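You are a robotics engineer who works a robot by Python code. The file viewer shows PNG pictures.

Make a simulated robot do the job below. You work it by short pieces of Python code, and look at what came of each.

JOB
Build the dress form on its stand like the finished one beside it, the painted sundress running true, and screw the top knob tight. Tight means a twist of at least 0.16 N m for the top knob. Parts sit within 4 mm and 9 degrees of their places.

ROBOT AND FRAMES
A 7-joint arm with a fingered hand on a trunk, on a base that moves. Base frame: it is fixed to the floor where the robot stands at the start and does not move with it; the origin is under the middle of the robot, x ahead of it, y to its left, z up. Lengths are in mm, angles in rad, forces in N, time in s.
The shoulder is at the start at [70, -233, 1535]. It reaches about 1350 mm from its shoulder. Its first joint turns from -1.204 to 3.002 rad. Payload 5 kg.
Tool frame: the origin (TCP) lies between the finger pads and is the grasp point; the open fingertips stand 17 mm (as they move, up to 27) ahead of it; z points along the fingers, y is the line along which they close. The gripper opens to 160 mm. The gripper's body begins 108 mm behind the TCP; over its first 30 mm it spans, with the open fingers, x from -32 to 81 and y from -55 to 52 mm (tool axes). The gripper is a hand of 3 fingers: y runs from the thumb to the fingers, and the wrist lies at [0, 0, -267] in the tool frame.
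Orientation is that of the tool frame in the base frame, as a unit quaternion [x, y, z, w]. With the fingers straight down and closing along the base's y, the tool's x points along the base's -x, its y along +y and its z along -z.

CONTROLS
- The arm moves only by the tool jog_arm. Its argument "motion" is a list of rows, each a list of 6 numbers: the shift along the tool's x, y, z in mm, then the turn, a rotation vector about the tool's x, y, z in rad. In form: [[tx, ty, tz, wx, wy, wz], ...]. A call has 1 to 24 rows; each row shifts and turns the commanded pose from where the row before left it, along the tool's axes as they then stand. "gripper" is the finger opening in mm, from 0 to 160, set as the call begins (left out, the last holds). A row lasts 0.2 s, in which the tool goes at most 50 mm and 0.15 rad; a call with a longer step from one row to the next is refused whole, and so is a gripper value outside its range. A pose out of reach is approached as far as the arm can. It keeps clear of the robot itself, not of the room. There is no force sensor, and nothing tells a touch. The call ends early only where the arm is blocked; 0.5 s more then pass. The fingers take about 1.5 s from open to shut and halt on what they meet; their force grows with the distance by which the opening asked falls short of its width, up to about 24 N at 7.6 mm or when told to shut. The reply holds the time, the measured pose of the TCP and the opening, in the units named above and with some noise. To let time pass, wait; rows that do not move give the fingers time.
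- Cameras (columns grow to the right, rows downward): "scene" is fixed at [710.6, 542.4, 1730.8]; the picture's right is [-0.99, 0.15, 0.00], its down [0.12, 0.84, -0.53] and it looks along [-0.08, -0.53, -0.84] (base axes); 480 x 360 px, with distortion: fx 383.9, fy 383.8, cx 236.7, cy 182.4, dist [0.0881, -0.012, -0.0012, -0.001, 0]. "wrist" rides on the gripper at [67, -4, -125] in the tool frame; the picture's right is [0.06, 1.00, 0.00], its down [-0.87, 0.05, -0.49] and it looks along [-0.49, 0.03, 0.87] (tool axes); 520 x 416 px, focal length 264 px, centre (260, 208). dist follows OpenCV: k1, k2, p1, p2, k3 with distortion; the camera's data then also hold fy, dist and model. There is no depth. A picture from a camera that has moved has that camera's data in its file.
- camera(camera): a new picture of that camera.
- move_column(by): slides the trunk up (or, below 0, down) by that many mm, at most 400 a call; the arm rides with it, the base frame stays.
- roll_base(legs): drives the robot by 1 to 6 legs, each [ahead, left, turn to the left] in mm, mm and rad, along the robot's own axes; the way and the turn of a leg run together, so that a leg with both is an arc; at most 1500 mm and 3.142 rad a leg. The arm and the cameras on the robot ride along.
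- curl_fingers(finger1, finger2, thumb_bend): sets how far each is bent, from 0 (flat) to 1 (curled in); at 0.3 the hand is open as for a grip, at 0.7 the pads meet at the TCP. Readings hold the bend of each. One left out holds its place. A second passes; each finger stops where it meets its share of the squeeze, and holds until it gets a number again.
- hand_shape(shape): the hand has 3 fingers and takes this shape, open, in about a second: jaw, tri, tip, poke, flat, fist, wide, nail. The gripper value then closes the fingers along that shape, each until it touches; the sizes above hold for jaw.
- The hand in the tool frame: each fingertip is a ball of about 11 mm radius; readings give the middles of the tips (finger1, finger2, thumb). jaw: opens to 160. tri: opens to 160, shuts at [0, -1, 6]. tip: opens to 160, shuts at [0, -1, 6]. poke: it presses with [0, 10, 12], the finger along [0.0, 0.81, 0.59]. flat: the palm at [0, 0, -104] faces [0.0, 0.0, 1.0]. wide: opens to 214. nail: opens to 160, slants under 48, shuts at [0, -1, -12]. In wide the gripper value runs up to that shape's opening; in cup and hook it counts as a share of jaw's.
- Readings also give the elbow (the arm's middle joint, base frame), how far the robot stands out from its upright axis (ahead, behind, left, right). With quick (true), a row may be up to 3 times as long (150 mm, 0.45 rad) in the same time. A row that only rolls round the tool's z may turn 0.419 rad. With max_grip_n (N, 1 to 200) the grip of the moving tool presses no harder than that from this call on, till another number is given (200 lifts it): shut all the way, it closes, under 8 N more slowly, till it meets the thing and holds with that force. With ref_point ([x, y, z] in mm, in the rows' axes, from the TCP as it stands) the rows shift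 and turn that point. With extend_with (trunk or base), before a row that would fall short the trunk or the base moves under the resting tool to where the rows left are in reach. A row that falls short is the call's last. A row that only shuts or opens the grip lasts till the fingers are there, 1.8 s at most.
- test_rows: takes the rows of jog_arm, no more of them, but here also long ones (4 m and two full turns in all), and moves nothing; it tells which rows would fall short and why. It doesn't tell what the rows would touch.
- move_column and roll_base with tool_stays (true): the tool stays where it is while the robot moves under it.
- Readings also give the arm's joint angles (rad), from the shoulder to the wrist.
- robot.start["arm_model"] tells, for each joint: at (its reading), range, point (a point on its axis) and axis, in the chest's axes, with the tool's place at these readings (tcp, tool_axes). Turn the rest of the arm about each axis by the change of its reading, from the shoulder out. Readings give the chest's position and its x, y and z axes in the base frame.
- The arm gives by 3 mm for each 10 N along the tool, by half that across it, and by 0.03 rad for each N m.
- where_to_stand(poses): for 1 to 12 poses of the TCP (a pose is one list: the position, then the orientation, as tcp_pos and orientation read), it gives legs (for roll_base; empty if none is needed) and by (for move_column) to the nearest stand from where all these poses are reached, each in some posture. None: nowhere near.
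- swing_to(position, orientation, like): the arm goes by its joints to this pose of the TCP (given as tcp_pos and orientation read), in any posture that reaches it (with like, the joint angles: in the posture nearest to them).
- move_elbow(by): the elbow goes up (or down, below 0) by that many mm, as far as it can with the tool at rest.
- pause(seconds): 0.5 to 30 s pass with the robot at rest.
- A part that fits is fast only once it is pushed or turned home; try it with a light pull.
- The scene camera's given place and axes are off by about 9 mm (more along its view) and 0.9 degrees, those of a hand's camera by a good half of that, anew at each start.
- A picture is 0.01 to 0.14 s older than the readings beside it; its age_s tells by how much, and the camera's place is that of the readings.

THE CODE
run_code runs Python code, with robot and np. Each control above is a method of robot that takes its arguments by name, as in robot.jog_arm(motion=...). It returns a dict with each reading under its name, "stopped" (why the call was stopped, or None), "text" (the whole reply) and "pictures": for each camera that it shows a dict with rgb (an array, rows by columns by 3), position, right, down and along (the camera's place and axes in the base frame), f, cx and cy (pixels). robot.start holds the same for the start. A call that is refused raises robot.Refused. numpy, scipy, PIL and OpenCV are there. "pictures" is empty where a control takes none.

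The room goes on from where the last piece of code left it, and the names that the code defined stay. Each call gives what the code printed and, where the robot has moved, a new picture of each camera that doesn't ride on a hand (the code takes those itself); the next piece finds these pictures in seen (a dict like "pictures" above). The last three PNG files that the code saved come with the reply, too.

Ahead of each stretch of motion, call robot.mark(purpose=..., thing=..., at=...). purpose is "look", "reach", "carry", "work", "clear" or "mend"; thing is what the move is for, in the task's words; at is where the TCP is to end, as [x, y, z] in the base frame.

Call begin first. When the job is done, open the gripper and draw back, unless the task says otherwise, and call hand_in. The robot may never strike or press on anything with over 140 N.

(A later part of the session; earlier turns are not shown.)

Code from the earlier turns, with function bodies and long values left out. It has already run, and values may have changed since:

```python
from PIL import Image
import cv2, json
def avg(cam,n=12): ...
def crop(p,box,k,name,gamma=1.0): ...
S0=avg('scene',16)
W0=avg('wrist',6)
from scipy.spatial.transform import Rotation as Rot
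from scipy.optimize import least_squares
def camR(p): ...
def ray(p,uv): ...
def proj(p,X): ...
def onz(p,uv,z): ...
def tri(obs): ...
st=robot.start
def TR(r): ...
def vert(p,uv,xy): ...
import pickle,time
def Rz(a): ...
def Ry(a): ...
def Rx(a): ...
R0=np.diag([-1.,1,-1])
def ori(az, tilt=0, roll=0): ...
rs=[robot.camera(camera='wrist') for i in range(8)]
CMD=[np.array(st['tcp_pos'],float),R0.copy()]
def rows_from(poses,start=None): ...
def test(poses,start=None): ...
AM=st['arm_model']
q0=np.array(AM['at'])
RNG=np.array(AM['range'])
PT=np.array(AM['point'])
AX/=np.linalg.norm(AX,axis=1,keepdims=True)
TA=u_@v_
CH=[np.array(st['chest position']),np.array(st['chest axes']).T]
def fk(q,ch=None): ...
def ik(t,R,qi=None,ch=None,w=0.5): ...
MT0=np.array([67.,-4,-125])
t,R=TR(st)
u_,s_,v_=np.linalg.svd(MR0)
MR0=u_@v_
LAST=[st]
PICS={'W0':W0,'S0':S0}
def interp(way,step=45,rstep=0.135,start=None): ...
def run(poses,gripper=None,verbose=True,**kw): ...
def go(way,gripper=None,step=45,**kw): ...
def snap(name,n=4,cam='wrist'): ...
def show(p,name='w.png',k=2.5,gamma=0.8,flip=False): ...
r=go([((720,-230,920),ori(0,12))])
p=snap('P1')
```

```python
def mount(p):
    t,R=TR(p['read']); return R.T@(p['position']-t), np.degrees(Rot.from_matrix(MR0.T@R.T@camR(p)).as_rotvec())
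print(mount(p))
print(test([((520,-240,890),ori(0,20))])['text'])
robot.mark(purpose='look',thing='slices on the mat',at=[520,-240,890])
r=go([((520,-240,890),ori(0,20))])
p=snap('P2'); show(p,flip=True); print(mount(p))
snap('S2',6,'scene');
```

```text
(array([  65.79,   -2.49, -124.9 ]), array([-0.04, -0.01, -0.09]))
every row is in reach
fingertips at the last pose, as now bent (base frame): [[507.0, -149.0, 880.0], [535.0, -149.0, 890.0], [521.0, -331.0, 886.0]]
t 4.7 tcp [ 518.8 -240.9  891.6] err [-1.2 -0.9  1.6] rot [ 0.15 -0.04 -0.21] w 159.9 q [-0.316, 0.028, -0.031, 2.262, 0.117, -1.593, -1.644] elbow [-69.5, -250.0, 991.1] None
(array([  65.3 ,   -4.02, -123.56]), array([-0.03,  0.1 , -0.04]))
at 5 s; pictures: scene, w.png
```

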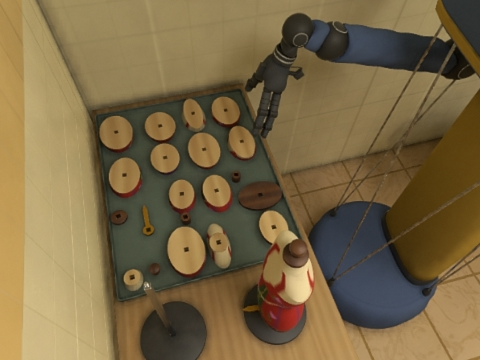

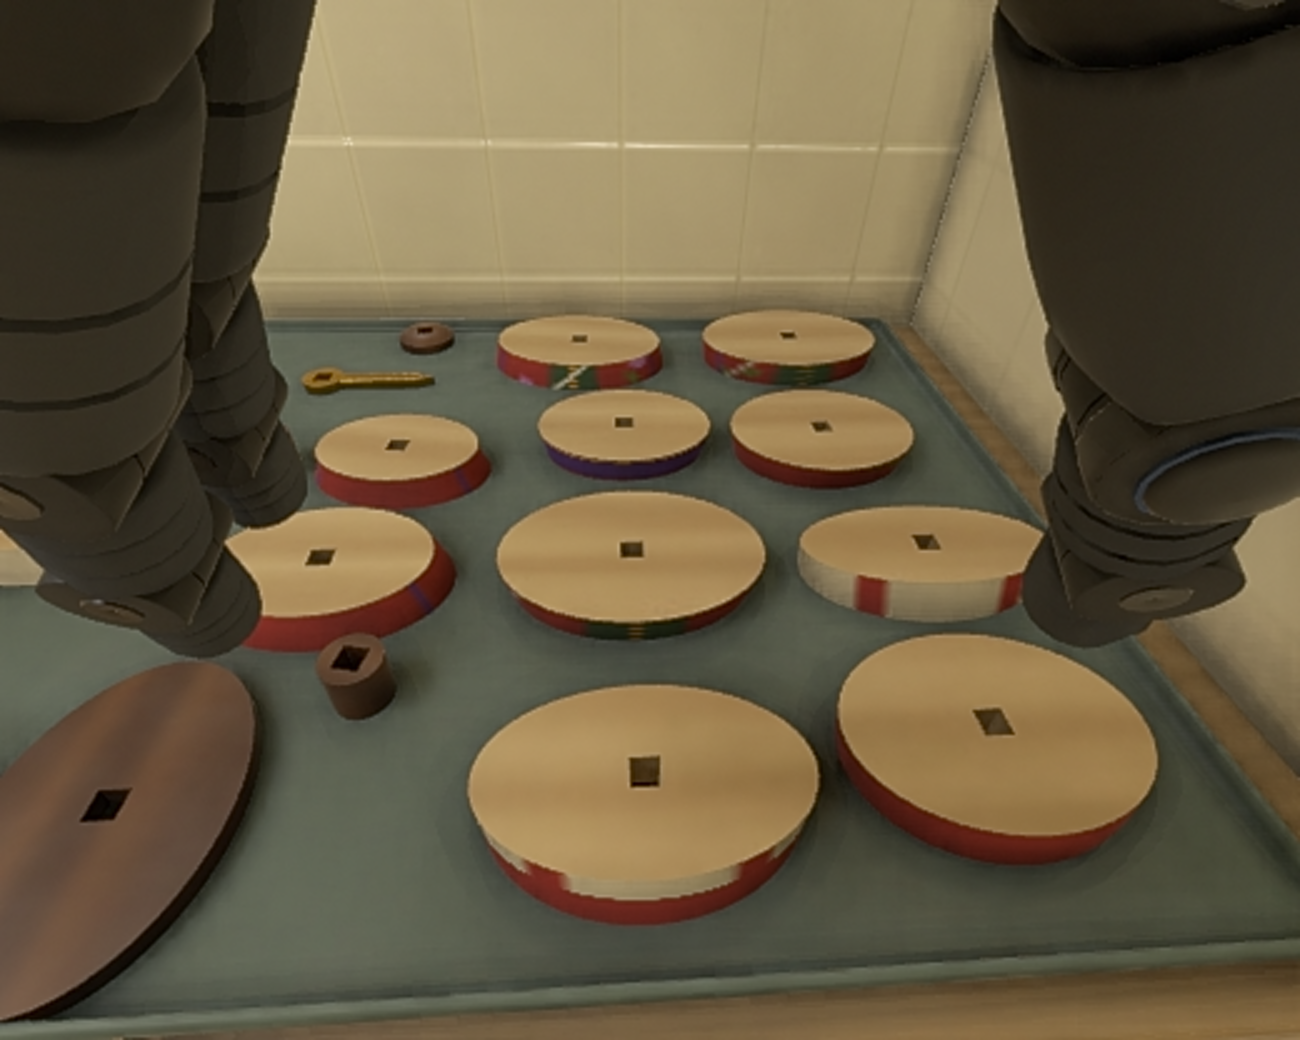

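```python
from scipy import ndimage as ndi
def hole(p,uv,rad=12,k=6,frac=0.72):
    a=p['rgb'][...,0].astype(np.float32)
    u,v=uv; n=int(rad*k)
    xs=u+np.arange(-n,n+1)/k; ys=v+np.arange(-n,n+1)/k
    X,Y=np.meshgrid(xs,ys); c=cv2.remap(a,X.astype(np.float32),Y.astype(np.float32),cv2.INTER_LINEAR)
    bg=np.percentile(c,70)
    lab,_=ndi.label(c<bg*frac)
    ds=[(np.hypot(*(np.array(ndi.center_of_mass(lab==i))-n)),i) for i in range(1,lab.max()+1) if (lab==i).sum()>k*k*2]
    if not ds: return None
    m=ndi.binary_fill_holes(lab==min(ds)[1])
    return np.array([X[m].mean(),Y[m].mean()])
def d2(uv,k=2.5): return (np.array(uv,float)+.5)/k-.5
def d2f(uv,k=2.5): return np.array([519,415])-d2(uv,k)
OBS={}
raw={'W0':(d2,dict(A=(590,339),H=(888,316),B=(579,48),E=(852,50),ptr=(1243,220),cap=(1094,359))),
'P1':(d2,dict(A=(466,591),H=(745,579),B=(415,395),E=(687,398),I=(1006,342),C=(251,125),F=(680,97),J=(1140,67),sp2=(1193,349),cap=(947,601))),
'P2':(d2f,dict(A=(787,335),H=(579,339),B=(822,427),E=(624,422),I=(398,445),C=(927,542),F=(632,549),J=(320,557),G=(645,772),D=(993,722),plate=(105,805),sp1=(350,658))),
'S0':(lambda uv:d2(uv,3),dict(A=(348.5,396),H=(373,525),B=(480,377),E=(495,472),C=(579,340),D=(677,330),F=(612,447),G=(725,424),I=(546,581),J=(650,571),K=(821,681),L=(559,748),M=(656,727),N=(396,831),ptr=(445,690),cap=(355,649),sp1=(708,523),sp2=(556,650),plate=(781,584)))}
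for v,(f,d) in raw.items():
    for k,uv in d.items():
        u0=f(uv); dark=k in('cap','sp1','sp2','ptr','plate')
        h=hole(PICS[v],u0,(4 if dark else 6) if v=='S0' else (8 if dark else 14),frac=0.6 if dark else 0.75)
        if h is None or np.linalg.norm(h-u0)>1.5: print('!',v,k,u0,h); h=u0
        OBS[(v,k)]=h
CAL=dict(w=np.zeros(6),s=np.zeros(6))
def cal(p,C=None):
    C=C or CAL
    if isinstance(p,str): p=PICS[p]
    d=C['s'] if 'dist' in p else C['w']
    R=camR(p); u_,s_,v_=np.linalg.svd(R); R=u_@v_
    q=dict(p); q['position']=p['position']+R@d[:3]; R=R@Rot.from_rotvec(d[3:]/1000).as_matrix()
    q['right'],q['down'],q['along']=R.T; return q
XP={}
def BA(verbose=True):
    names=sorted({k for v,k in OBS if sum(1 for a,b in OBS if b==k)>1})
    X0=np.array([tri([(cal(v),uv) for (v,k),uv in OBS.items() if k==n])[0] for n in names])
    views=sorted({v for v,k in OBS}); wv=[v for v in views if 'dist' not in PICS[v]]
    def f(x):
        C=dict(w=x[:6],s=x[6:12]); X=x[12:12+3*len(names)].reshape(-1,3); dv=x[12+3*len(names):].reshape(-1,6); r=[]
        for v in views:
            ks=[k for a,k in OBS if a==v and k in names]
            if not ks: continue
            Cv=C if v not in wv else dict(w=C['w']+dv[wv.index(v)],s=C['s'])
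            r.append(((proj(cal(v,Cv),X[[names.index(k) for k in ks]])-np.array([OBS[(v,k)] for k in ks]))/0.25).ravel())
        return np.r_[np.concatenate(r),x[:3]/4,x[3:6]/7,x[6:9]/8,x[9:12]/14,(dv/[.4,.4,.4,1,1,1]).ravel()]
    s=least_squares(f,np.r_[CAL['w'],CAL['s'],X0.ravel(),np.zeros(6*len(wv))],loss='soft_l1',f_scale=2)
    CAL['w'],CAL['s']=s.x[:6],s.x[6:12]; cov=np.linalg.inv(s.jac.T@s.jac); sd=np.sqrt(np.diag(cov))
    for i,n in enumerate(names):
        XP[n]=s.x[12+3*i:15+3*i]
        if verbose: print(n,XP[n],sd[12+3*i:15+3*i])
    print(CAL,sd[:12],'rms',np.sqrt(np.mean(s.fun**2)))
    print(dict(zip(wv,s.x[12+3*len(names):].reshape(-1,6))))
    return s
s=BA()
```

```text
A [ 955.04 -333.64  744.33] [2.7  4.36 2.81]
B [ 812.07 -341.95  743.59] [2.8  4.26 2.75]
C [ 697.57 -383.92  742.93] [2.92 4.22 2.91]
D [ 584.4  -382.83  742.86] [3.17 4.21 3.13]
E [ 803.5  -207.36  744.2 ] [2.76 4.18 2.68]
F [ 677.35 -222.91  743.68] [2.86 4.08 2.77]
G [ 551.22 -238.68  743.38] [3.07 4.01 2.99]
H [ 928.91 -158.41  744.95] [2.67 4.28 2.7 ]
I [762.21 -65.35 745.04] [2.79 4.15 2.74]
J [657.51 -62.09 744.47] [2.87 4.07 2.78]
cap [948.06 -21.31 737.65] [2.68 4.36 2.78]
plate [527.94 -33.47 733.86] [2.99 4.07 2.89]
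ptr [865.52  33.5  733.88] [2.73 4.33 2.87]
sp1 [ 590.83 -107.1   749.96] [2.98 4.03 2.84]
sp2 [757.22  16.81 750.96] [2.82 4.18 2.85]
{'w': array([-0.14,  0.58,  3.08, -8.7 ,  4.77, -3.2 ]), 's': array([ 4.  , -3.33, -5.33,  3.33, 19.44,  0.33])} [3.71 3.34 3.46 3.03 4.5  2.82 5.77 5.52 5.7  4.65 4.11 3.25] rms 0.36106303266432294
{'P1': array([-0.48, -0.06,  0.26,  0.15, -1.03,  0.22]), 'P2': array([ 0.22,  0.08, -0.16, -0.43,  0.42, -0.21]), 'W0': array([ 0.21, -0.01, -0.06,  0.12,  0.63, -0.08])}
at 5 s; pictures: none, as the robot has not moved
```

```python
cS=cal('S0')
for k,uv in dict(K=(821,681),L=(559,748),M=(656,727),N=(396,831),knob=(463,805)).items(): print(k,onz(cS,d2(uv,3),744))
print('tabc',tri([(cal('W0'),d2((398,444))),(cal('P2'),d2f((912,325)))]))
print('matc',tri([(cal('W0'),d2((443,433))),(cal('P2'),d2f((880,320))),(cal('P1'),d2((352,636)))]))
print('table right edge',onz(cal('W0'),[d2((398,444)),d2((278,0))],722),onz(cal('P2'),[d2f((912,325)),d2f((1300,820))],722))
print('wall corner',[ray(cal('W0'),d2(u)) for u in [(412,448),(250,655)]])
print(tri([(cal('W0'),d2((378,491))),(cal('P1'),d2((293,690)))]))
print('rod',onz(cS,(172.3,333.5),732),'form',onz(cS,(275,313),732))
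def virt(poses,bx,by,h):
    R=Rz(-h); return [(R@(np.array(t,float)-[bx,by,0]),R@Q) for t,Q in poses]
ROD=np.array([820,322.])
for b in [(0,0,22),(0,0,32),(-40,60,22),(0,120,15)]:
    print(b)
    for nm,ps in dict(view=[((520,-50,900),ori(20,30)),((450,150,860),ori(50,55)),((700,100,860),ori(115,55))],
      rodY=[((700,0,1000),ori(60,25)),((*ROD,1130),ori(97,25)),((*ROD,750),ori(97,25))],
      rodX=[((700,0,1000),ori(20,25)),((*ROD,1130),ori(7,25)),((*ROD,750),ori(7,25))],
      rodD=[((700,0,1000),ori(30,15)),((*ROD,1130),ori(97,0))],
      rodm=[((700,0,1000),ori(-30,15)),((*ROD,1130),ori(-83,25))]).items():
        print('  ',nm,test(virt(ps,*b))['text'].split('\n')[0][:230])
```

```text
K [[511.62  83.57 744.  ]]
L [[763.46 114.04 744.  ]]
M [[673.16 106.99 744.  ]]
N [[909.17 168.92 744.  ]]
knob [[851.38 154.59 744.  ]]
tabc (array([1041.95, -465.45,  720.56]), [0.36766546621445323, 0.36766546621413265])
matc (array([1028.26, -429.41,  729.62]), [2.065245393276756, 0.2402446217758679, 2.176733870854174])
table right edge [[1041.25 -465.28  722.  ]
 [ 800.74 -495.64  722.  ]] [[1038.39 -463.82  722.  ]
 [ 561.25 -505.07  722.  ]]
wall corner [array([[ 0.4 , -0.31, -0.86]]), array([[ 0.6 , -0.47, -0.65]])]
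(array([1060.43, -468.68,  756.1 ]), [0.8743531386935677, 0.8743531386932377])
rod [[814.74 322.93 732.  ]] form [[555.61 314.78 732.  ]]
(0, 0, 22)
   view every row is in reach
   rodY would fall short: row 2, 3 (row 2: the arm would meet the robot's body; short by 287.0 mm and 0.506 rad; another posture of the arm reaches the last pose; with extend_with the robot looks for a place from which the rows are in rea
   rodX every row is in reach
   rodD would fall short: row 2 (row 2: joint 6 at its end (1 is at the shoulder); short by 323.0 mm and 1.047 rad; another posture of the arm reaches the last pose; with extend_with the robot looks for a place from which the rows are in 
   rodm would fall short: row 1, 2 (row 1: joint 6 at its end (1 is at the shoulder); short by 23.0 mm and 0.122 rad; another posture of the arm reaches the last pose; with extend_with the robot looks for a place from which the rows are i
(0, 0, 32)
   view would fall short: row 1, 2, 3 (row 1: the arm would meet the robot's body; short by 54.0 mm and 0.105 rad; another posture of the arm reaches the last pose; with extend_with the robot looks for a place from which the rows are in r
   rodY would fall short: row 2, 3 (row 2: the arm would meet the robot's body; short by 331.0 mm and 0.576 rad; another posture of the arm reaches the last pose; with extend_with the robot looks for a place from which the rows are in rea
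   rodX every row is in reach
   rodD would fall short: row 2 (row 2: joint 6 at its end (1 is at the shoulder); short by 336.0 mm and 1.1 rad; another posture of the arm reaches the last pose; with extend_with the robot looks for a place from which the rows are in re
   rodm would fall short: row 1, 2 (row 1: joint 6 at its end (1 is at the shoulder); short by 24.0 mm and 0.14 rad; another posture of the arm reaches the last pose; with extend_with the robot looks for a place from which the rows are in
(-40, 60, 22)
   view would fall short: row 1, 2, 3 (row 1: the arm would meet the robot's body; short by 31.0 mm and 0.07 rad; another posture of the arm reaches the last pose; with extend_with the robot looks for a place from which the rows are in re
   rodY would fall short: row 2, 3 (row 2: the arm would meet the robot's body; short by 347.0 mm and 0.611 rad; another posture of the arm reaches the last pose; with extend_with the robot looks for a place from which the rows are in rea
   rodX every row is in reach
   rodD would fall short: row 2 (row 2: joint 6 at its end (1 is at the shoulder); short by 320.0 mm and 1.03 rad; another posture of the arm reaches the last pose; with extend_with the robot looks for a place from which the rows are in r
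   rodm would fall short: row 1, 2 (row 1: joint 6 at its end (1 is at the shoulder); short by 12.0 mm and 0.052 rad; another posture of the arm reaches the last pose; with extend_with the robot looks for a place from which the rows are i
(0, 120, 15)
   view would fall short: row 1, 2, 3 (row 1: joint 5, 7 at its end (1 is at the shoulder); short by 30.0 mm and 0.07 rad; another posture of the arm reaches the last pose; with extend_with the robot looks for a place from which the rows 
   rodY would fall short: row 1, 2, 3 (row 1: the arm would meet the robot's body; short by 17.0 mm and 0.07 rad; another posture of the arm reaches the last pose; with extend_with the robot looks for a place from which the rows are in re
   rodX every row is in reach
   rodD would fall short: row 2 (row 2: joint 6 at its end (1 is at the shoulder); short by 339.0 mm and 1.1 rad; another posture of the arm reaches the last pose; with extend_with the robot looks for a place from which the rows are in re
   rodm would fall short: row 1, 2 (row 1: joint 6 at its end (1 is at the shoulder); short by 9.0 mm and 0.035 rad; another posture of the arm reaches the last pose; with extend_with the robot looks for a place from which the rows are in
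at 5 s; pictures: scene
```

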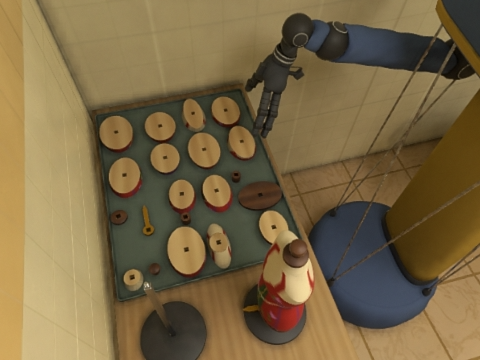

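```python
print(onz(cS,[(350,359),(400,359),(479,359),(479,300)],0))
print('table near edge',onz(cS,[d2((730,253),3),d2((845,520),3),d2((1075,1079),3)],722))
def P7(t,R): return [float(x) for x in t]+[float(x) for x in Rot.from_matrix(R).as_quat()]
for ps in [[((815,323,1120),ori(7,0)),((955,-334,735),ori(-83,25)),((584,-383,735),ori(-83,0)),((815,323,1120),ori(97,25)),((909,169,735),ori(7,0))],
           [((815,323,1120),ori(-83,25)),((815,323,750),ori(-83,25)),((955,-334,735),ori(-83,25))],
           [((800,700,800),ori(7,0))],[((800,900,800),ori(7,0))]]:
    print(robot.where_to_stand(poses=[P7(*p) for p in ps])['text'])
crop(PICS['S2'],(280,160,480,360),5,'a.png',0.7)
```

```text
[[ 180.32  369.07    0.  ]
 [ -20.73  396.19    0.  ]
 [-333.43  435.92    0.  ]
 [-454.    216.42    0.  ]]
table near edge [[ 498.15 -519.53  722.  ]
 [ 442.84 -108.18  722.  ]
 [ 380.46  444.66  722.  ]]
legs: [[75.0, 75.0, 0.0]]
by: -300.0
legs: [[75.0, 75.0, 0.0], [0.0, 0.0, 0.262]]
by: -300.0
legs: [[75.0, 450.0, 0.0]]
by: -200.0
legs: [[75.0, 600.0, 0.0]]
by: -300.0
at 5 s; pictures: scene, a.png
```

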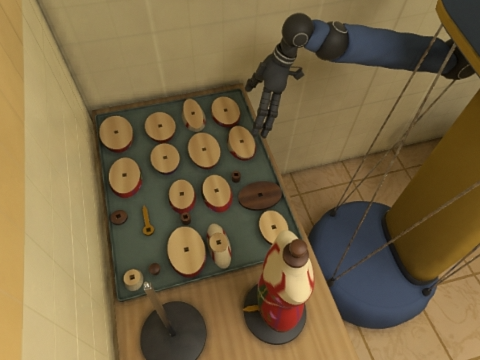

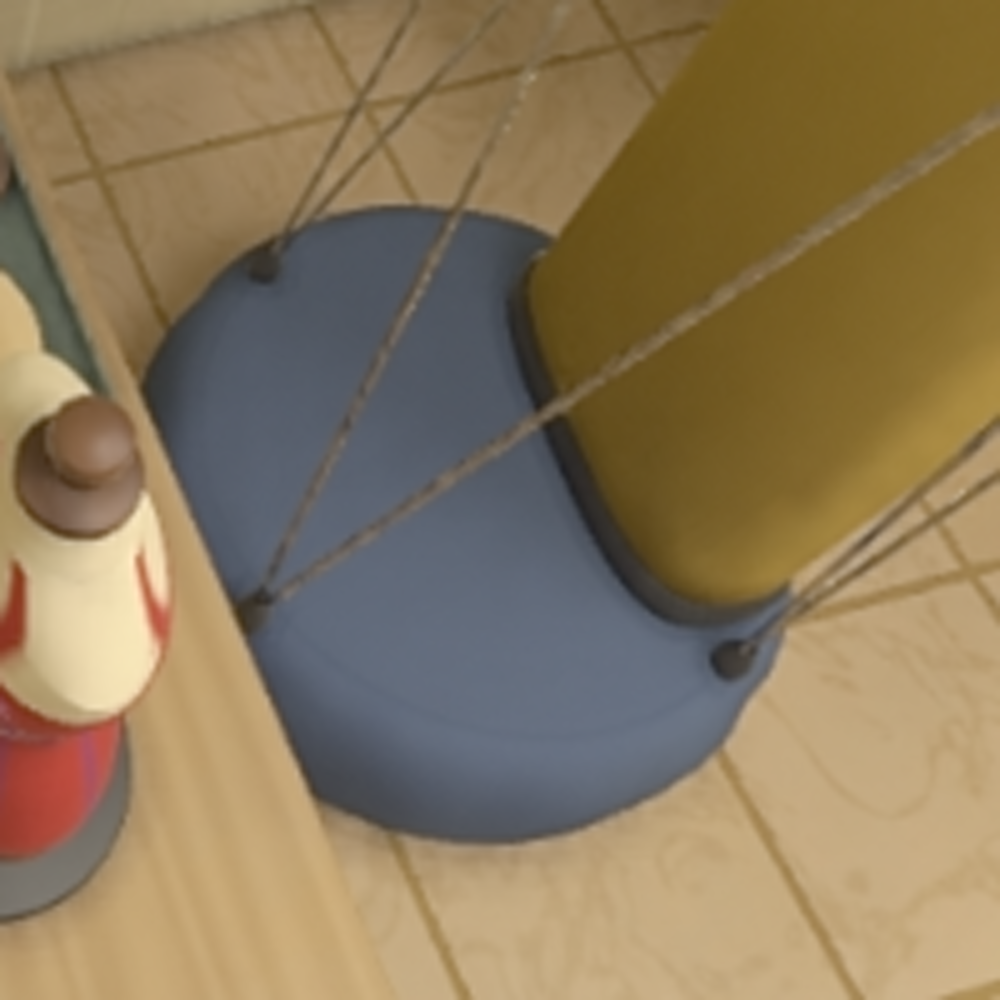

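```python
def skew(a): return np.array([[0,-a[2],a[1]],[a[2],0,-a[0]],[-a[1],a[0],0]])
SK=[skew(a) for a in AX]; SK2=[k@k for k in SK]; TCP0=np.array(AM['tcp'])
def fkj(q,ch):
    R=ch[1].copy();t=ch[0].copy();P=np.zeros((7,3));A=np.zeros((7,3))
    for i in range(7):
        P[i]=R@PT[i]+t; A[i]=R@AX[i]; d=q[i]-q0[i]
        Ri=np.eye(3)+np.sin(d)*SK[i]+(1-np.cos(d))*SK2[i]
        t=t+R@(PT[i]-Ri@PT[i]); R=R@Ri
    x=R@TCP0+t
    J=np.vstack([np.cross(A,x-P).T,A.T])
    return x,R@TA,P,J
def rv(R):
    v=np.array([R[2,1]-R[1,2],R[0,2]-R[2,0],R[1,0]-R[0,1]])/2; s=np.linalg.norm(v); c=(np.trace(R)-1)/2
    return v*(np.arctan2(s,c)/s) if s>1e-9 else v
def swing(P):
    u=P[5]-P[1]; u/=np.linalg.norm(u); dn=np.array([0,0,-1.]); dn=dn-u*(dn@u); dn/=np.linalg.norm(dn); rt=np.cross(dn,u)
    e=P[3]-P[1]; return np.degrees(np.arctan2(e@rt,e@dn))
def iks(t,R,psi,ch,qi,it=25):
    q=np.array(qi,float)
    for k in range(it):
        x,Q,P,J=fkj(q,ch); e=np.r_[(t-x)/500,rv(R@Q.T)]; J=J.copy(); J[:3]/=500
        dq=J.T@np.linalg.solve(J@J.T+1e-4*np.eye(6),e)
        es=0
        if psi is not None:
            n=np.linalg.svd(J)[2][-1]; s0=swing(P); g=(swing(fkj(q+1e-3*n,ch)[2])-s0)/1e-3; es=psi-s0
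            dq=dq+n*np.clip(es/g,-.3,.3)
        m=np.abs(dq).max(); q=q+dq*min(1,.4/max(m,1e-9))
        if np.abs(e).max()<2e-4 and abs(es)<.3: return q,True,P
    return q,False,P
def chest(bx,by,h,dz): return [np.array([bx,by,1534.6+dz])+Rz(h)@np.array([7,-6,0]),Rz(h)]
def wall_clear(X):
    X=np.atleast_2d(X); a=np.radians(6.3)
    return (X[:,:2]-[1042,-466])@np.array([-np.sin(a),np.cos(a)]), -(X[:,:2]-[1042,-466])@np.array([np.cos(a),np.sin(a)])
print(swing(fkj(q0,CH)[2]), swing(fkj(np.array([0.6,0.6,-0.7,1.4,0,-1,0]),CH)[2]))
TP={'rodD':((815,323,1110),ori(7,0)),'rod+Yhi':((815,323,1110),ori(97,25)),'rod+Ylo':((815,323,750),ori(97,25)),'rod-Yhi':((815,323,1110),ori(-83,25)),'rod-Ylo':((815,323,750),ori(-83,25)),
 'A':((955,-334,735),ori(-83,25)),'D':((584,-383,735),ori(-83,25)),'Dd':((584,-383,735),ori(-83,0)),'K':((512,84,735),ori(-83,25)),'J+':((657,-62,735),ori(97,25)),'N':((909,169,735),ori(7,0))}
def scan(b,psis=(30,50,70,90,110)):
    ch=chest(*b); print(b)
    for nm,(t,R) in TP.items():
        s=''; q=np.array([0.7,0.5,-0.6,1.2,0.3,-1.3,-1.6])
        q=iks(np.array(t,float),ori(0,0),psis[0],ch,q,40)[0]
        for psi in psis:
            q,ok,P=iks(np.array(t,float),R,psi,ch,q,40)
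            m=np.minimum(q-RNG[:,0],RNG[:,1]-q); j=m.argmin()
            s+='  %3d: '%psi+('j%d %5.2f w%4d'%(j+1,m[j],wall_clear(P[3])[0][0]) if ok else '     --       ')
        print('  %8s'%nm,s)
for b in [(0,200,10,0),(0,200,10,-150),(0,250,0,-250)]: scan(b)
```

```text
1.3213492805213298 53.8959892286504
(0, 200, 10, 0)
      rodD    30: j6 -0.35 w 515   50: j6 -0.56 w 462   70: j6 -0.80 w 445   90: j6 -1.05 w 460  110: j6 -1.30 w 503
   rod+Yhi    30: j7 -0.78 w 469   50: j7 -0.81 w 412   70: j6 -1.02 w 389   90: j6 -1.24 w 398  110: j6 -1.42 w 435
   rod+Ylo    30: j5  0.15 w 507   50: j5  0.23 w 451   70: j5  0.36 w 409   90: j5  0.55 w 389  110: j3  0.68 w 398
   rod-Yhi    30: j6 -0.34 w 569   50: j6 -0.45 w 517   70: j6 -0.66 w 509   90: j6 -0.92 w 531  110: j6 -1.20 w 577
   rod-Ylo    30: j6  0.31 w 636   50: j5  0.13 w 652   70: j5  0.04 w 660   90: j5  0.02 w 669  110: j5  0.03 w 680
         A    30: j6  0.69 w 338   50: j4  0.70 w 296   70: j4  0.60 w 280   90: j5  0.50 w 280  110: j5  0.44 w 288
         D    30: j5 -2.29 w 335   50: j5 -0.94 w 258   70: j5 -0.78 w 187   90: j5 -0.82 w 138  110: j5 -0.91 w 119
        Dd    30: j5 -0.30 w 304   50: j5 -0.52 w 222   70: j5 -0.69 w 157   90: j5 -0.85 w 115  110: j5 -1.02 w  97
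         K    30: j6  0.13 w 346   50: j6  0.05 w 298   70: j6 -0.11 w 309   90: j5 -0.33 w 354  110: j5 -0.59 w 425
        J+    30: j7 -1.76 w 349   50: j7 -1.72 w 275   70: j7 -1.62 w 227   90: j7 -1.48 w 207  110: j6 -1.30 w 213
         N    30: j5  0.36 w 505   50: j5  0.24 w 476   70: j5  0.22 w 454   90: j5  0.26 w 443  110: j5  0.37 w 443
(0, 200, 10, -150)
      rodD    30: j6 -0.53 w 524   50: j6 -0.71 w 458   70: j6 -0.93 w 430   90: j6 -1.17 w 439  110: j6 -1.41 w 479
   rod+Yhi    30: j6 -0.68 w 466   50: j6 -0.89 w 400   70: j6 -1.12 w 370   90: j6 -1.33 w 377  110: j6 -1.52 w 414
   rod+Ylo    30: j7 -1.26 w 509   50: j7 -1.19 w 472   70: j6 -1.08 w 460   90: j6 -1.31 w 474  110: j6 -1.50 w 506
   rod-Yhi    30: j6 -0.53 w 586   50: j6 -0.62 w 519   70: j6 -0.79 w 494   90: j6 -1.02 w 506  110: j6 -1.28 w 547
   rod-Ylo    30: j6 -0.02 w 573   50: j6 -0.25 w 572   70: j6 -0.58 w 591   90: j6 -0.93 w 620  110: j6 -1.29 w 662
         A    30: j6  0.40 w 304   50: j5  0.18 w 263   70: j5  0.08 w 233   90: j5  0.09 w 212  110: j5  0.17 w 205
         D    30: j6  0.25 w 335   50: j6  0.19 w 207   70: j5 -0.05 w 115   90: j5 -0.40 w  63  110: j5 -0.66 w  49
        Dd    30: j6 -0.09 w 289   50: j6 -0.27 w 180   70: j6 -0.47 w 100   90: j6 -0.66 w  51  110: j5 -0.88 w  33
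         K    30: j6 -0.16 w 335   50: j6 -0.19 w 264   70: j6 -0.28 w 255   90: j6 -0.40 w 300  110: j6 -0.53 w 382
        J+    30: j7 -1.34 w 315   50: j7 -1.37 w 219   70: j7 -1.34 w 158   90: j7 -1.26 w 132  110: j6 -1.16 w 139
         N    30: j5 -0.26 w 501   50: j6 -0.57 w 474   70: j6 -0.91 w 467   90: j6 -1.25 w 484  110: j6 -1.62 w 526
(0, 250, 0, -250)
      rodD    30: j6 -0.62 w 553   50: j6 -0.80 w 484   70: j6 -1.02 w 451   90: j6 -1.28 w 456  110: j6 -1.54 w 493
   rod+Yhi    30: j6 -0.78 w 491   50: j6 -1.01 w 424   70: j6 -1.25 w 393   90: j6 -1.49 w 399  110: j6 -1.71 w 436
   rod+Ylo    30: j7 -1.10 w 513   50: j7 -1.09 w 468   70: j6 -1.09 w 451   90: j6 -1.34 w 462  110: j6 -1.54 w 496
   rod-Yhi    30: j6 -0.58 w 619   50: j6 -0.67 w 546   70: j6 -0.84 w 513   90: j6 -1.07 w 518  110: j6 -1.33 w 554
   rod-Ylo    30: j6 -0.13 w 591   50: j6 -0.29 w 560   70: j6 -0.57 w 566   90: j6 -0.88 w 592  110: j6 -1.21 w 635
         A    30: j6  0.33 w 327   50: j5 -0.00 w 295   70: j5 -0.04 w 267   90: j5  0.00 w 247  110: j5  0.08 w 241
         D    30: j6  0.10 w 326   50: j6  0.03 w 204   70: j6 -0.10 w 117   90: j5 -0.30 w  71  110: j5 -0.59 w  64
        Dd    30: j6 -0.23 w 277   50: j6 -0.40 w 175   70: j6 -0.59 w 102   90: j6 -0.78 w  62  110: j6 -0.96 w  53
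         K    30: j6 -0.32 w 376   50: j6 -0.34 w 284   70: j6 -0.40 w 253   90: j6 -0.49 w 280  110: j6 -0.59 w 354
        J+    30: j7 -1.21 w 319   50: j7 -1.27 w 222   70: j7 -1.27 w 161   90: j7 -1.21 w 138  110: j6 -1.27 w 149
         N    30: j6 -0.24 w 500   50: j6 -0.56 w 466   70: j6 -0.89 w 456   90: j6 -1.22 w 470  110: j6 -1.56 w 507
at 5 s; pictures: none, as the robot has not moved
```

```python
def wrapq(q):
    return (q+np.pi)%(2*np.pi)-np.pi
rng=np.random.default_rng(0)
def postures(t,R,ch,n=120):
    out=[]
    for i in range(n):
        qi=RNG[:,0]+rng.random(7)*(RNG[:,1]-RNG[:,0])
        q,ok,P=iks(np.array(t,float),R,None,ch,qi,30)
        if not ok: continue
        q=wrapq(q); m=np.minimum(q-RNG[:,0],RNG[:,1]-q)
        if m.min()>0: out.append((swing(P),m.min(),q,P))
    return out
def scan2(b,TP=TP,n=150):
    ch=chest(*b); print(b)
    for nm,(t,R) in TP.items():
        o=postures(t,R,ch,n); s=''
        for lo in range(-60,180,30):
            c=[x for x in o if lo<=x[0]<lo+30]
            s+=' %4d:'%lo+('%.2f'%max(x[1] for x in c) if c else ' -- ')
        print('%8s'%nm,s)
t0=time.time()
for b in [(0,200,0,0),(0,200,15,-300),(50,200,0,-500)]: scan2(b); print(time.time()-t0)
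```

```text
(0, 200, 0, 0)
    rodD   -60: --   -30: --     0: --    30: --    60: --    90:0.17  120:0.40  150: -- 
 rod+Yhi   -60: --   -30: --     0: --    30: --    60:0.18   90:0.59  120:0.49  150: -- 
 rod+Ylo   -60: --   -30:0.20    0:0.27   30:0.29   60:0.49   90:0.57  120:0.42  150: -- 
 rod-Yhi   -60: --   -30: --     0: --    30: --    60: --    90: --   120:0.02  150:0.08
 rod-Ylo   -60: --   -30:0.03    0:0.20   30:0.18   60:0.13   90:0.08  120:0.04  150: -- 
       A   -60:0.29  -30:0.45    0:0.58   30:0.58   60:0.40   90:0.30  120: --   150:0.11
       D   -60:0.15  -30: --     0:0.53   30:0.53   60:0.19   90:0.38  120:0.44  150: -- 
      Dd   -60: --   -30:0.33    0:0.33   30: --    60:0.24   90:0.58  120:0.66  150: -- 
       K   -60: --   -30: --     0:0.13   30:0.12   60: --    90: --   120: --   150: -- 
      J+   -60:0.07  -30:0.15    0: --    30:0.05   60:0.38   90:0.73  120:0.52  150: -- 
       N   -60:0.09  -30:0.24    0:0.33   30:0.40   60:0.33   90:0.36  120:0.41  150: -- 
15.402234315872192
(0, 200, 15, -300)
    rodD   -60: --   -30: --     0: --    30: --    60: --    90: --   120:0.26  150:0.12
 rod+Yhi   -60: --   -30: --     0: --    30: --    60: --    90:0.50  120:0.48  150: -- 
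 rod+Ylo   -60: --   -30: --     0: --    30: --    60:0.27   90:0.63  120:0.38  150: -- 
 rod-Yhi   -60: --   -30: --     0: --    30: --    60: --    90: --   120: --   150: -- 
 rod-Ylo   -60: --   -30: --     0: --    30: --    60: --    90: --   120:0.08  150:0.01
       A   -60: --   -30: --     0:0.14   30:0.13   60: --    90: --   120:0.17  150: -- 
       D   -60: --   -30: --     0: --    30: --    60: --    90:0.00  120:0.35  150:0.37
      Dd   -60: --   -30: --     0: --    30: --    60: --    90:0.33  120:0.51  150:0.49
       K   -60: --   -30: --     0: --    30: --    60: --    90: --   120:0.07  150:0.01
      J+   -60: --   -30: --     0: --    30: --    60:0.16   90:0.49  120:0.29  150:0.15
       N   -60: --   -30: --     0: --    30: --    60: --    90:0.25  120:0.22  150: -- 
26.83669686317444
(50, 200, 0, -500)
    rodD   -60: --   -30: --     0: --    30: --    60: --    90: --   120:0.05  150:0.32
 rod+Yhi   -60: --   -30: --     0: --    30: --    60: --    90:0.30  120:0.56  150:0.00
 rod+Ylo   -60: --   -30: --     0: --    30: --    60:0.12   90:0.30  120:0.50  150: -- 
 rod-Yhi   -60: --   -30: --     0: --    30: --    60: --    90: --   120: --   150: -- 
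 rod-Ylo   -60: --   -30: --     0: --    30: --    60: --    90: --   120: --   150:0.11
       A   -60: --   -30: --     0: --    30: --    60: --    90: --   120:0.09  150: -- 
       D   -60: --   -30: --     0: --    30: --    60: --    90: --   120:0.24  150: -- 
      Dd   -60: --   -30: --     0: --    30: --    60: --    90:0.22  120:0.39  150:0.18
       K   -60: --   -30: --     0: --    30: --    60: --    90: --   120:0.09  150:0.09
      J+   -60: --   -30: --     0: --    30: --    60: --    90:0.37  120:0.35  150:0.00
       N   -60: --   -30: --     0: --    30: --    60: --    90:0.03  120:0.37  150:0.02
36.646809101104736
at 5 s; pictures: none, as the robot has not moved
```

```python
def sample(p,X):
    sh=X.shape[:-1]; uv=proj(p,X.reshape(-1,3)); c=(X.reshape(-1,3)-p['position'])@p['along']
    uv[c<10]=-100
    out=np.stack([ndi.map_coordinates(p['rgb'][...,i],[uv[:,1],uv[:,0]],order=1,cval=0) for i in range(3)],-1)
    return out.reshape(*sh,3)
def ortho(p,z,x0=440,x1=1060,y0=-480,y1=260,res=0.6):
    xs=np.arange(x1,x0,-res); ys=np.arange(y1,y0,-res); X,Y=np.meshgrid(xs,ys,indexing='ij')
    return sample(p,np.stack([X,Y,np.full_like(X,z)],-1))
def save(a,name,gamma=0.8): Image.fromarray((255*(np.clip(a,0,255)/255)**gamma).astype(np.uint8)).save(name)
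save(ortho(cal('S0'),744),'a.png')
save(ortho(cal('P2'),744),'b.png')
```

```text
at 5 s; pictures: a.png, b.png
```

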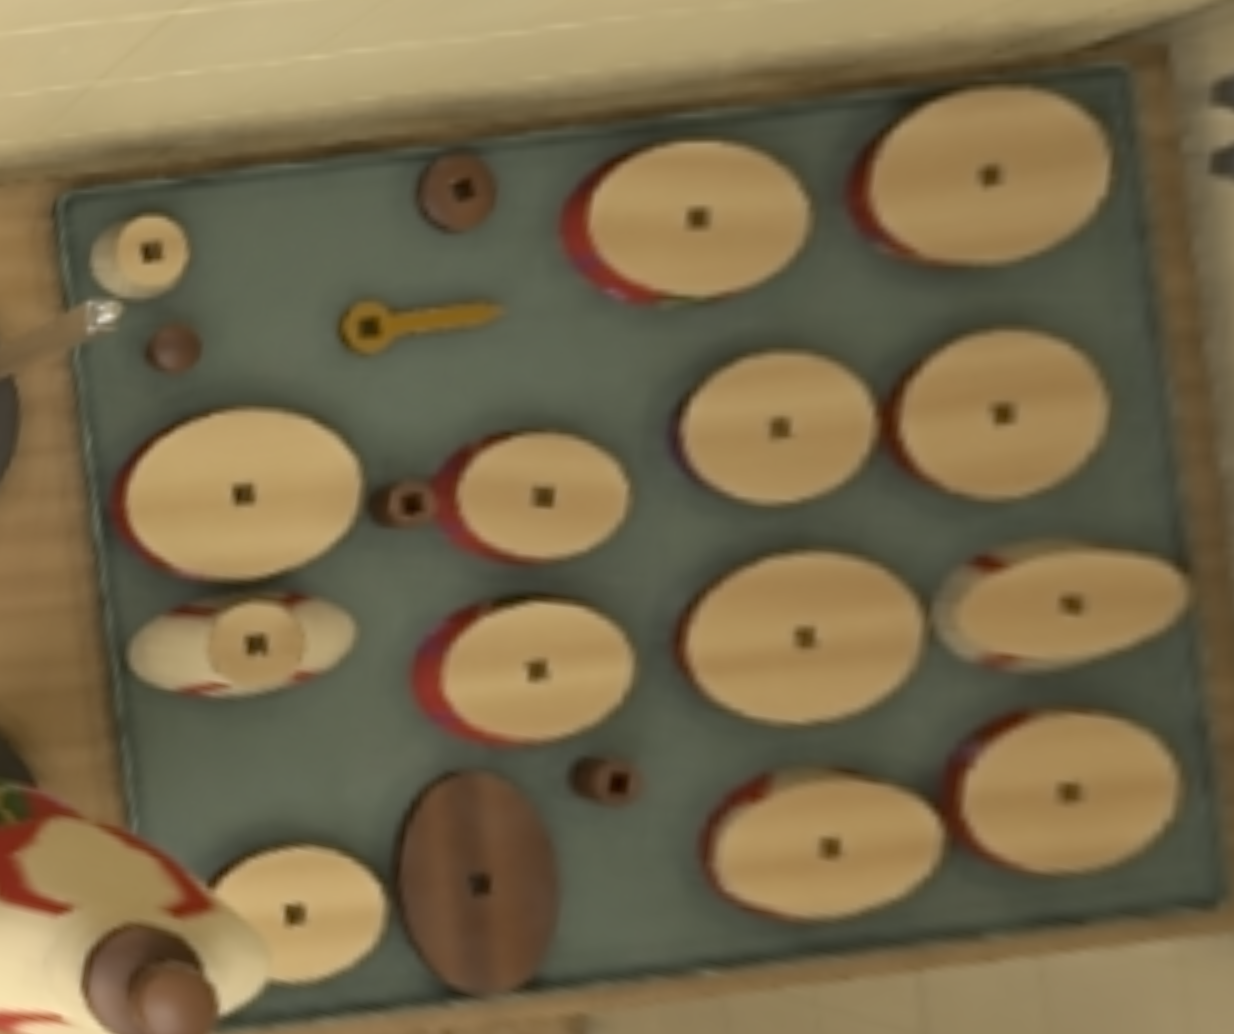

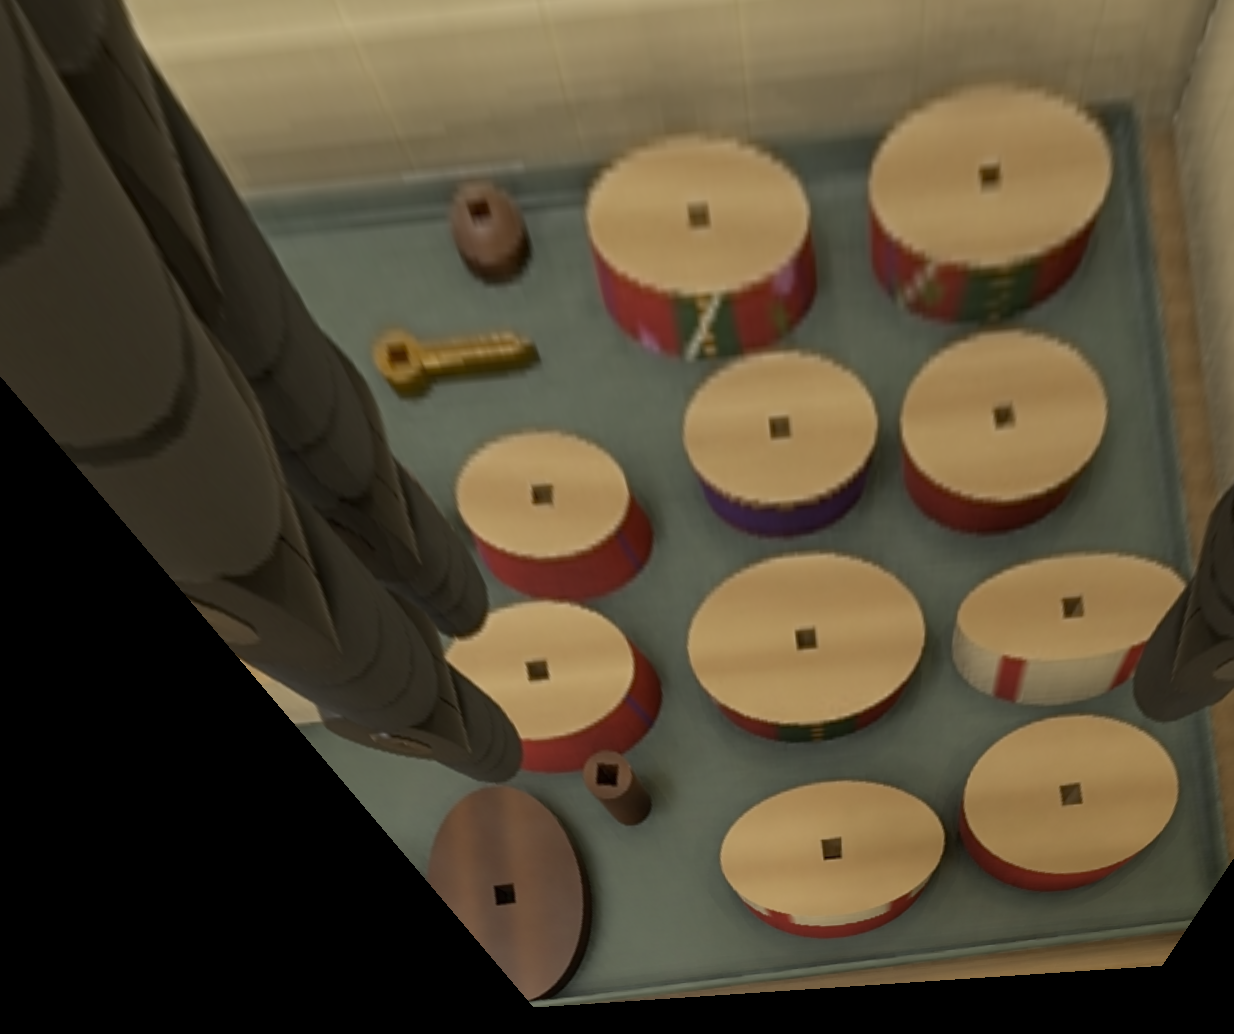

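```python
for k,uv in dict(K=(821,681),L=(559,748),M=(656,727),N=(396,831)).items(): XP.setdefault(k,onz(cS,OBS[('S0',k)],744.5)[0])
def ellr(a,b,th): return a*b/np.sqrt((b*np.cos(th))**2+(a*np.sin(th))**2)
def woodness(c): return c[...,1]*0.6+c[...,0]*0.4
def top_edges(p,c,z,rmin=15,rmax=85,n=120):
    th=np.linspace(0,2*np.pi,n,endpoint=False); rr=np.arange(rmin,rmax,0.25)
    X=np.stack([c[0]+np.outer(np.cos(th),rr),c[1]+np.outer(np.sin(th),rr),np.full((n,len(rr)),z)],-1)
    C=sample(p,X); w=woodness(C); pts=[]
    for i in range(n):
        ref=np.median(w[i,:20]); 
        if ref<90: continue
        g=-ndi.gaussian_filter1d(w[i],4,order=1); idx=np.where(w[i]<0.8*ref)[0]
        if not len(idx): continue
        j0=idx[0]; lo=max(0,j0-16); j=lo+g[lo:j0+16].argmax()
        if C[i,min(j+12,len(rr)-1)].sum()==0: continue
        pts.append(X[i,j,:2])
    return np.array(pts)
def fitell(pts,c):
    def f(x):
        d=pts-x[:2]; th=np.arctan2(d[:,1],d[:,0])-x[4]; return np.hypot(*d.T)-ellr(x[2],x[3],th)
    s=least_squares(f,[c[0],c[1],62,48,np.radians(95)],loss='cauchy',f_scale=0.4); return s.x,np.median(np.abs(s.fun)),(np.abs(s.fun)<1).sum()
EL={}
for k in 'ABCDEFGHIJKL':
    for v in ['S0','W0','P1','P2']:
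        if (v,k) not in OBS: continue
        c=onz(cal(v),OBS[(v,k)],XP[k][2])[0]
        pts=top_edges(cal(v),c,XP[k][2]); x,e,n=fitell(pts,c)
        print(k,v,'off',x[:2]-c[:2],'a,b',x[2:4],'yaw %.1f'%(np.degrees(x[4])-90),round(e,2),n); EL[(k,v)]=x
```

```text
A S0 off [-0.06  0.22] a,b [72.93 52.38] yaw -169.3 0.37 107
A W0 off [ 0.16 -0.11] a,b [73.1  52.22] yaw -169.8 0.11 120
A P1 off [-0.17  0.12] a,b [73.15 52.61] yaw -169.9 0.19 115
A P2 off [ 0.   -0.21] a,b [72.92 53.39] yaw -170.0 0.48 95
B S0 off [-0.62  0.1 ] a,b [62.3  49.88] yaw 9.7 0.36 106
B W0 off [ 0.04 -0.04] a,b [62.34 49.73] yaw 9.7 0.09 71
B P1 off [-0.01  0.04] a,b [62.27 50.05] yaw 9.6 0.1 120
B P2 off [0.07 0.14] a,b [61.98 50.49] yaw 9.0 0.22 114
C S0 off [-0.1  -0.74] a,b [68.95 31.65] yaw 7.2 0.63 77
C P1 off [-0.62  1.62] a,b [71.48 31.64] yaw 8.0 0.21 74
C P2 off [-6.15 -2.87] a,b [73.46 37.79] yaw 4.3 0.8 67
D S0 off [-0.08 -0.09] a,b [64.95 47.61] yaw 8.1 0.42 104
D P2 off [0.19 0.09] a,b [64.89 47.31] yaw 7.8 0.07 120
E S0 off [0.37 0.29] a,b [58.29 44.67] yaw 7.0 0.35 101
E W0 off [ 0.3  -0.01] a,b [58.27 44.62] yaw 7.1 0.07 73
E P1 off [ 0.2 -0.2] a,b [58.27 44.96] yaw 6.8 0.11 120
E P2 off [ 0.24 -0.19] a,b [58.19 45.18] yaw 5.9 0.23 115
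F S0 off [0.22 0.29] a,b [71.2  50.71] yaw 7.5 0.34 111
F P1 off [ 0.34 -0.15] a,b [71.49 50.65] yaw 7.2 0.09 75
F P2 off [ 0.26 -0.06] a,b [71.34 50.85] yaw -353.6 0.15 120
G S0 off [0.08 1.03] a,b [69.31 40.32] yaw 7.1 0.45 101
G P2 off [ 0.19 -0.16] a,b [67.72 40.32] yaw 6.8 0.14 90
H S0 off [0.23 0.03] a,b [65.81 46.36] yaw 2.1 0.28 115
H W0 off [0.45 0.04] a,b [66.43 46.3 ] yaw 1.7 0.14 120
H P1 off [0.41 0.05] a,b [66.42 46.64] yaw 1.2 0.19 118
H P2 off [0.23 0.56] a,b [66.3 46.8] yaw 0.2 0.41 94
I S0 off [0.74 0.46] a,b [51.2  37.25] yaw 540.4 0.26 118
I P1 off [0.22 0.05] a,b [51.51 37.19] yaw 539.6 0.1 119
I P2 off [0.   0.01] a,b [37.29 51.53] yaw 2249.0 0.2 117
J S0 off [-0.66  0.07] a,b [57.82 40.87] yaw 6.9 0.31 115
J P1 off [-0.02  0.06] a,b [57.78 40.92] yaw 7.1 0.07 65
J P2 off [ 0.23 -0.52] a,b [57.15 41.08] yaw 1985.5 0.3 82
K S0 off [ 0.32 -0.75] a,b [53.58 40.  ] yaw 7386.5 0.48 89
L S0 off [ 0.22 -0.11] a,b [70.9  50.22] yaw -172.7 0.27 116
at 5 s; pictures: none, as the robot has not moved
```

```python
def segd(a,b,c,d):
    s=np.linspace(0,1,14)[:,None]; A=a+(b-a)*s; u=d-c; t=np.clip((A-c)@u/(u@u),0,1)[:,None]; return np.linalg.norm(A-(c+t*u),axis=1).min()
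FORM=np.array([556,315.]); ROD=np.array([815,323.])
def clear(P):
    w=min(wall_clear(P[3])[0][0]-75,wall_clear(P[5])[0][0]-55,wall_clear(P[5])[1][0]-55)
    m=min(segd(P[3],P[5],np.r_[FORM,730],np.r_[FORM,1030])-60-75,segd(P[3],P[5],np.r_[FORM,730],np.r_[FORM,1120])-60-28)
    r=segd(P[3],P[5],np.r_[ROD,730],np.r_[ROD,1090])-60-8
    return w,m,r
def null_sweep(t,R,ch,qi,step=0.06,n=70):
    t=np.array(t,float); q,ok,P=iks(t,R,None,ch,qi,40); out=[]
    if not ok: return out
    for sg in (1,-1):
        qq=q.copy(); nprev=None
        for i in range(n):
            x,Q,P,J=fkj(qq,ch); J=J.copy(); J[:3]/=500; e=np.r_[(t-x)/500,rv(R@Q.T)]
            w=wrapq(qq); m=np.minimum(w-RNG[:,0],RNG[:,1]-w)
            if np.abs(e).max()<5e-3: out.append((swing(P),m.min(),w,P,m.argmin(),m[:6].min()))
            nv=np.linalg.svd(J)[2][-1]; nv=nv*(sg if nprev is None else np.sign(nv@nprev)); nprev=nv
            qq=qq+step*nv+J.T@np.linalg.solve(J@J.T+1e-5*np.eye(6),e)
    return out
o=postures((815,323,1110),ori(50,0),chest(0,200,0,-150),200); o=[x for x in o if x[0]>90]; QUP=max(o,key=lambda x:x[1])[2]; print(QUP)
TP={'rodD':((815,323,1110),ori(7,0)),'r97h':((815,323,1110),ori(97,25)),'r97l':((815,323,750),ori(97,25)),'r45h':((815,323,1110),ori(45,25)),'r45l':((815,323,750),ori(45,25)),'r-45h':((815,323,1110),ori(-45,25)),'r-45l':((815,323,810),ori(-45,25)),
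 'A-':((955,-334,735),ori(-110,25)),'H-':((929,-158,735),ori(-110,25)),'F-':((677,-223,735),ori(-83,25)),'D-45':((584,-383,735),ori(-45,25)),'Dd':((584,-383,735),ori(-83,0)),'K+':((512,84,735),ori(97,25)),'Kd':((512,84,735),ori(97,0)),'J+':((657,-62,735),ori(60,25)),'E+':((803,-207,735),ori(97,25)),'N':((909,169,735),ori(7,0))}
def best(t,R,ch,lo=70):
    qi=iks(np.array(t,float),R,125,ch,QUP,40)[0]
    o=[x for x in null_sweep(t,R,ch,qi,0.1,25) if x[0]>lo or x[0]<-150]
    if not o: return None
    return max(o,key=lambda x:min(x[5],min(clear(x[3]))/250))
t0=time.time()
print(' '*22,' '.join('%5s'%k for k in TP))
for b in [(bx,by,h,dz) for bx in (50,) for by in (100,250) for h in (-15,10,35) for dz in (0,-150,-300)]:
    ch=chest(*b); r=[best(t,R,ch) for t,R in TP.values()]
    print('%22s'%(b,),' '.join('%5.2f'%min(x[5],min(clear(x[3]))/250) if x else '   --' for x in r))
print(time.time()-t0)
```

```text
[ 2.02  0.03 -2.14  1.45 -1.07  0.52  0.55]
                        rodD  r97h  r97l  r45h  r45l r-45h r-45l    A-    H-    F-  D-45    Dd    K+    Kd    J+    E+     N
     (50, 100, -15, 0)  0.03  0.30  0.13  0.31  0.18 -0.12 -0.09    -- -0.10  0.29 -0.17 -0.14  0.21  0.40  0.05  0.18 -0.09
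  (50, 100, -15, -150)  0.03  0.31  0.18  0.31  0.18 -0.12 -0.12 -0.13 -0.10  0.23 -0.21 -0.15  0.18  0.40 -0.02  0.01  0.03
  (50, 100, -15, -300)  0.02  0.30  0.18  0.31  0.18 -0.11 -0.12 -0.13 -0.11  0.22 -0.22 -0.15  0.20  0.35 -0.02 -0.04  0.03
      (50, 100, 10, 0)  0.33  0.33  0.18  0.56  0.18  0.23  0.13 -0.13 -0.11  0.28 -0.06 -0.15  0.22  0.40 -0.01  0.06  0.03
   (50, 100, 10, -150)  0.34  0.33  0.18  0.54  0.18  0.25  0.12 -0.13 -0.11  0.18 -0.37 -0.23  0.13  0.34 -0.07 -0.14  0.03
   (50, 100, 10, -300)  0.34  0.33  0.18  0.53  0.18  0.24  0.14 -0.13 -0.11  0.12  0.02  0.15  0.10  0.14  0.02 -0.05  0.03
      (50, 100, 35, 0)  0.34  0.33  0.18  0.44  0.18  0.18  0.09 -0.13 -0.10  0.36  0.31 -0.04  0.35  0.40  0.14  0.09  0.03
   (50, 100, 35, -150)  0.32  0.33  0.18  0.38  0.18  0.16  0.08 -0.13 -0.11  0.16 -0.09 -0.15  0.17  0.18 -0.14 -0.07  0.03
   (50, 100, 35, -300)  0.25  0.33  0.18  0.37  0.18  0.14  0.08 -0.13 -0.11 -0.06  0.08  0.25 -0.05 -0.05  0.10  0.39  0.03
     (50, 250, -15, 0)  0.26  0.33  0.18  0.53  0.18  0.09  0.11    -- -0.10  0.37  0.42  0.19  0.42  0.41  0.43  0.46  0.03
  (50, 250, -15, -150)  0.27  0.33  0.18  0.54  0.18  0.11  0.09 -0.13 -0.10  0.26  0.21 -0.01  0.25  0.40  0.24  0.30  0.03
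  (50, 250, -15, -300)  0.26  0.33  0.18  0.54  0.18  0.14  0.09 -0.13 -0.11  0.20 -0.07 -0.08  0.23  0.25  0.09  0.21  0.03
      (50, 250, 10, 0)  0.34  0.33  0.18  0.53  0.18  0.26  0.11 -0.13 -0.10  0.41  0.60  0.20  0.40  0.40  0.44  0.33  0.03
   (50, 250, 10, -150)  0.34  0.33  0.18  0.47  0.18  0.26  0.11 -0.13 -0.10  0.24 -0.07 -0.17  0.20  0.26  0.00  0.15  0.03
   (50, 250, 10, -300)  0.34  0.33  0.18  0.49  0.18  0.26  0.13 -0.13 -0.11  0.09  0.29  0.31  0.07  0.04  0.15  0.04  0.03
      (50, 250, 35, 0)  0.30  0.33  0.18  0.31  0.18  0.14  0.08 -0.13 -0.10  0.56  0.31  0.30  0.49  0.41  0.44  0.09  0.03
   (50, 250, 35, -150)  0.23  0.33  0.18  0.24  0.18  0.13  0.06 -0.13 -0.10  0.35  0.39  0.31  0.22  0.14  0.39  0.35  0.03
   (50, 250, 35, -300)  0.14  0.31  0.18  0.25  0.18  0.07  0.06 -0.13 -0.11  0.29  0.29  0.31 -0.01 -0.11  0.22  0.47  0.03
19.580036640167236
at 5 s; pictures: none, as the robot has not moved
```

```python
def resync(r):
    LAST[0]=r; t,R=TR(r); CMD[0],CMD[1]=t,R
    CH[0],CH[1]=np.array(r['chest position']),np.array(r['chest axes']).T
    print('t',r['time_s'],'tcp',t,'base',r['robot x, y, heading'],'q',r['joint angles'],'elbow',r['elbow'],r['stopped'])
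robot.mark(purpose='look',thing='finished dress form',at=[572,-28,890])
r=robot.roll_base(legs=[[0,0,np.radians(22)]]); resync(r)
p=snap('P3'); show(p,flip=True); print(mount(p)); snap('S3',6,'scene')
print(test([((440,135,900),ori(56,58))])['text'])
```

```text
t 6.2 tcp [571.8 -27.  891.7] base [-1.5, 0.2, 0.386] q [-0.318, 0.031, -0.033, 2.262, 0.117, -1.593, -1.641] elbow [30.3, -258.4, 989.3] None
(array([  66.88,   -4.24, -124.58]), array([-0.06, -0.04,  0.16]))
would fall short: row 1 (row 1: the arm would meet the robot's body; short by 174.0 mm and 0.733 rad; another posture of the arm reaches the last pose; with extend_with the robot looks for a place from which the rows are in reach)
fingertips at the last pose, as now bent (base frame): [[364.0, 183.0, 884.0], [372.0, 196.0, 909.0], [518.0, 87.0, 897.0]]
at 6 s; pictures: scene, w.png
```

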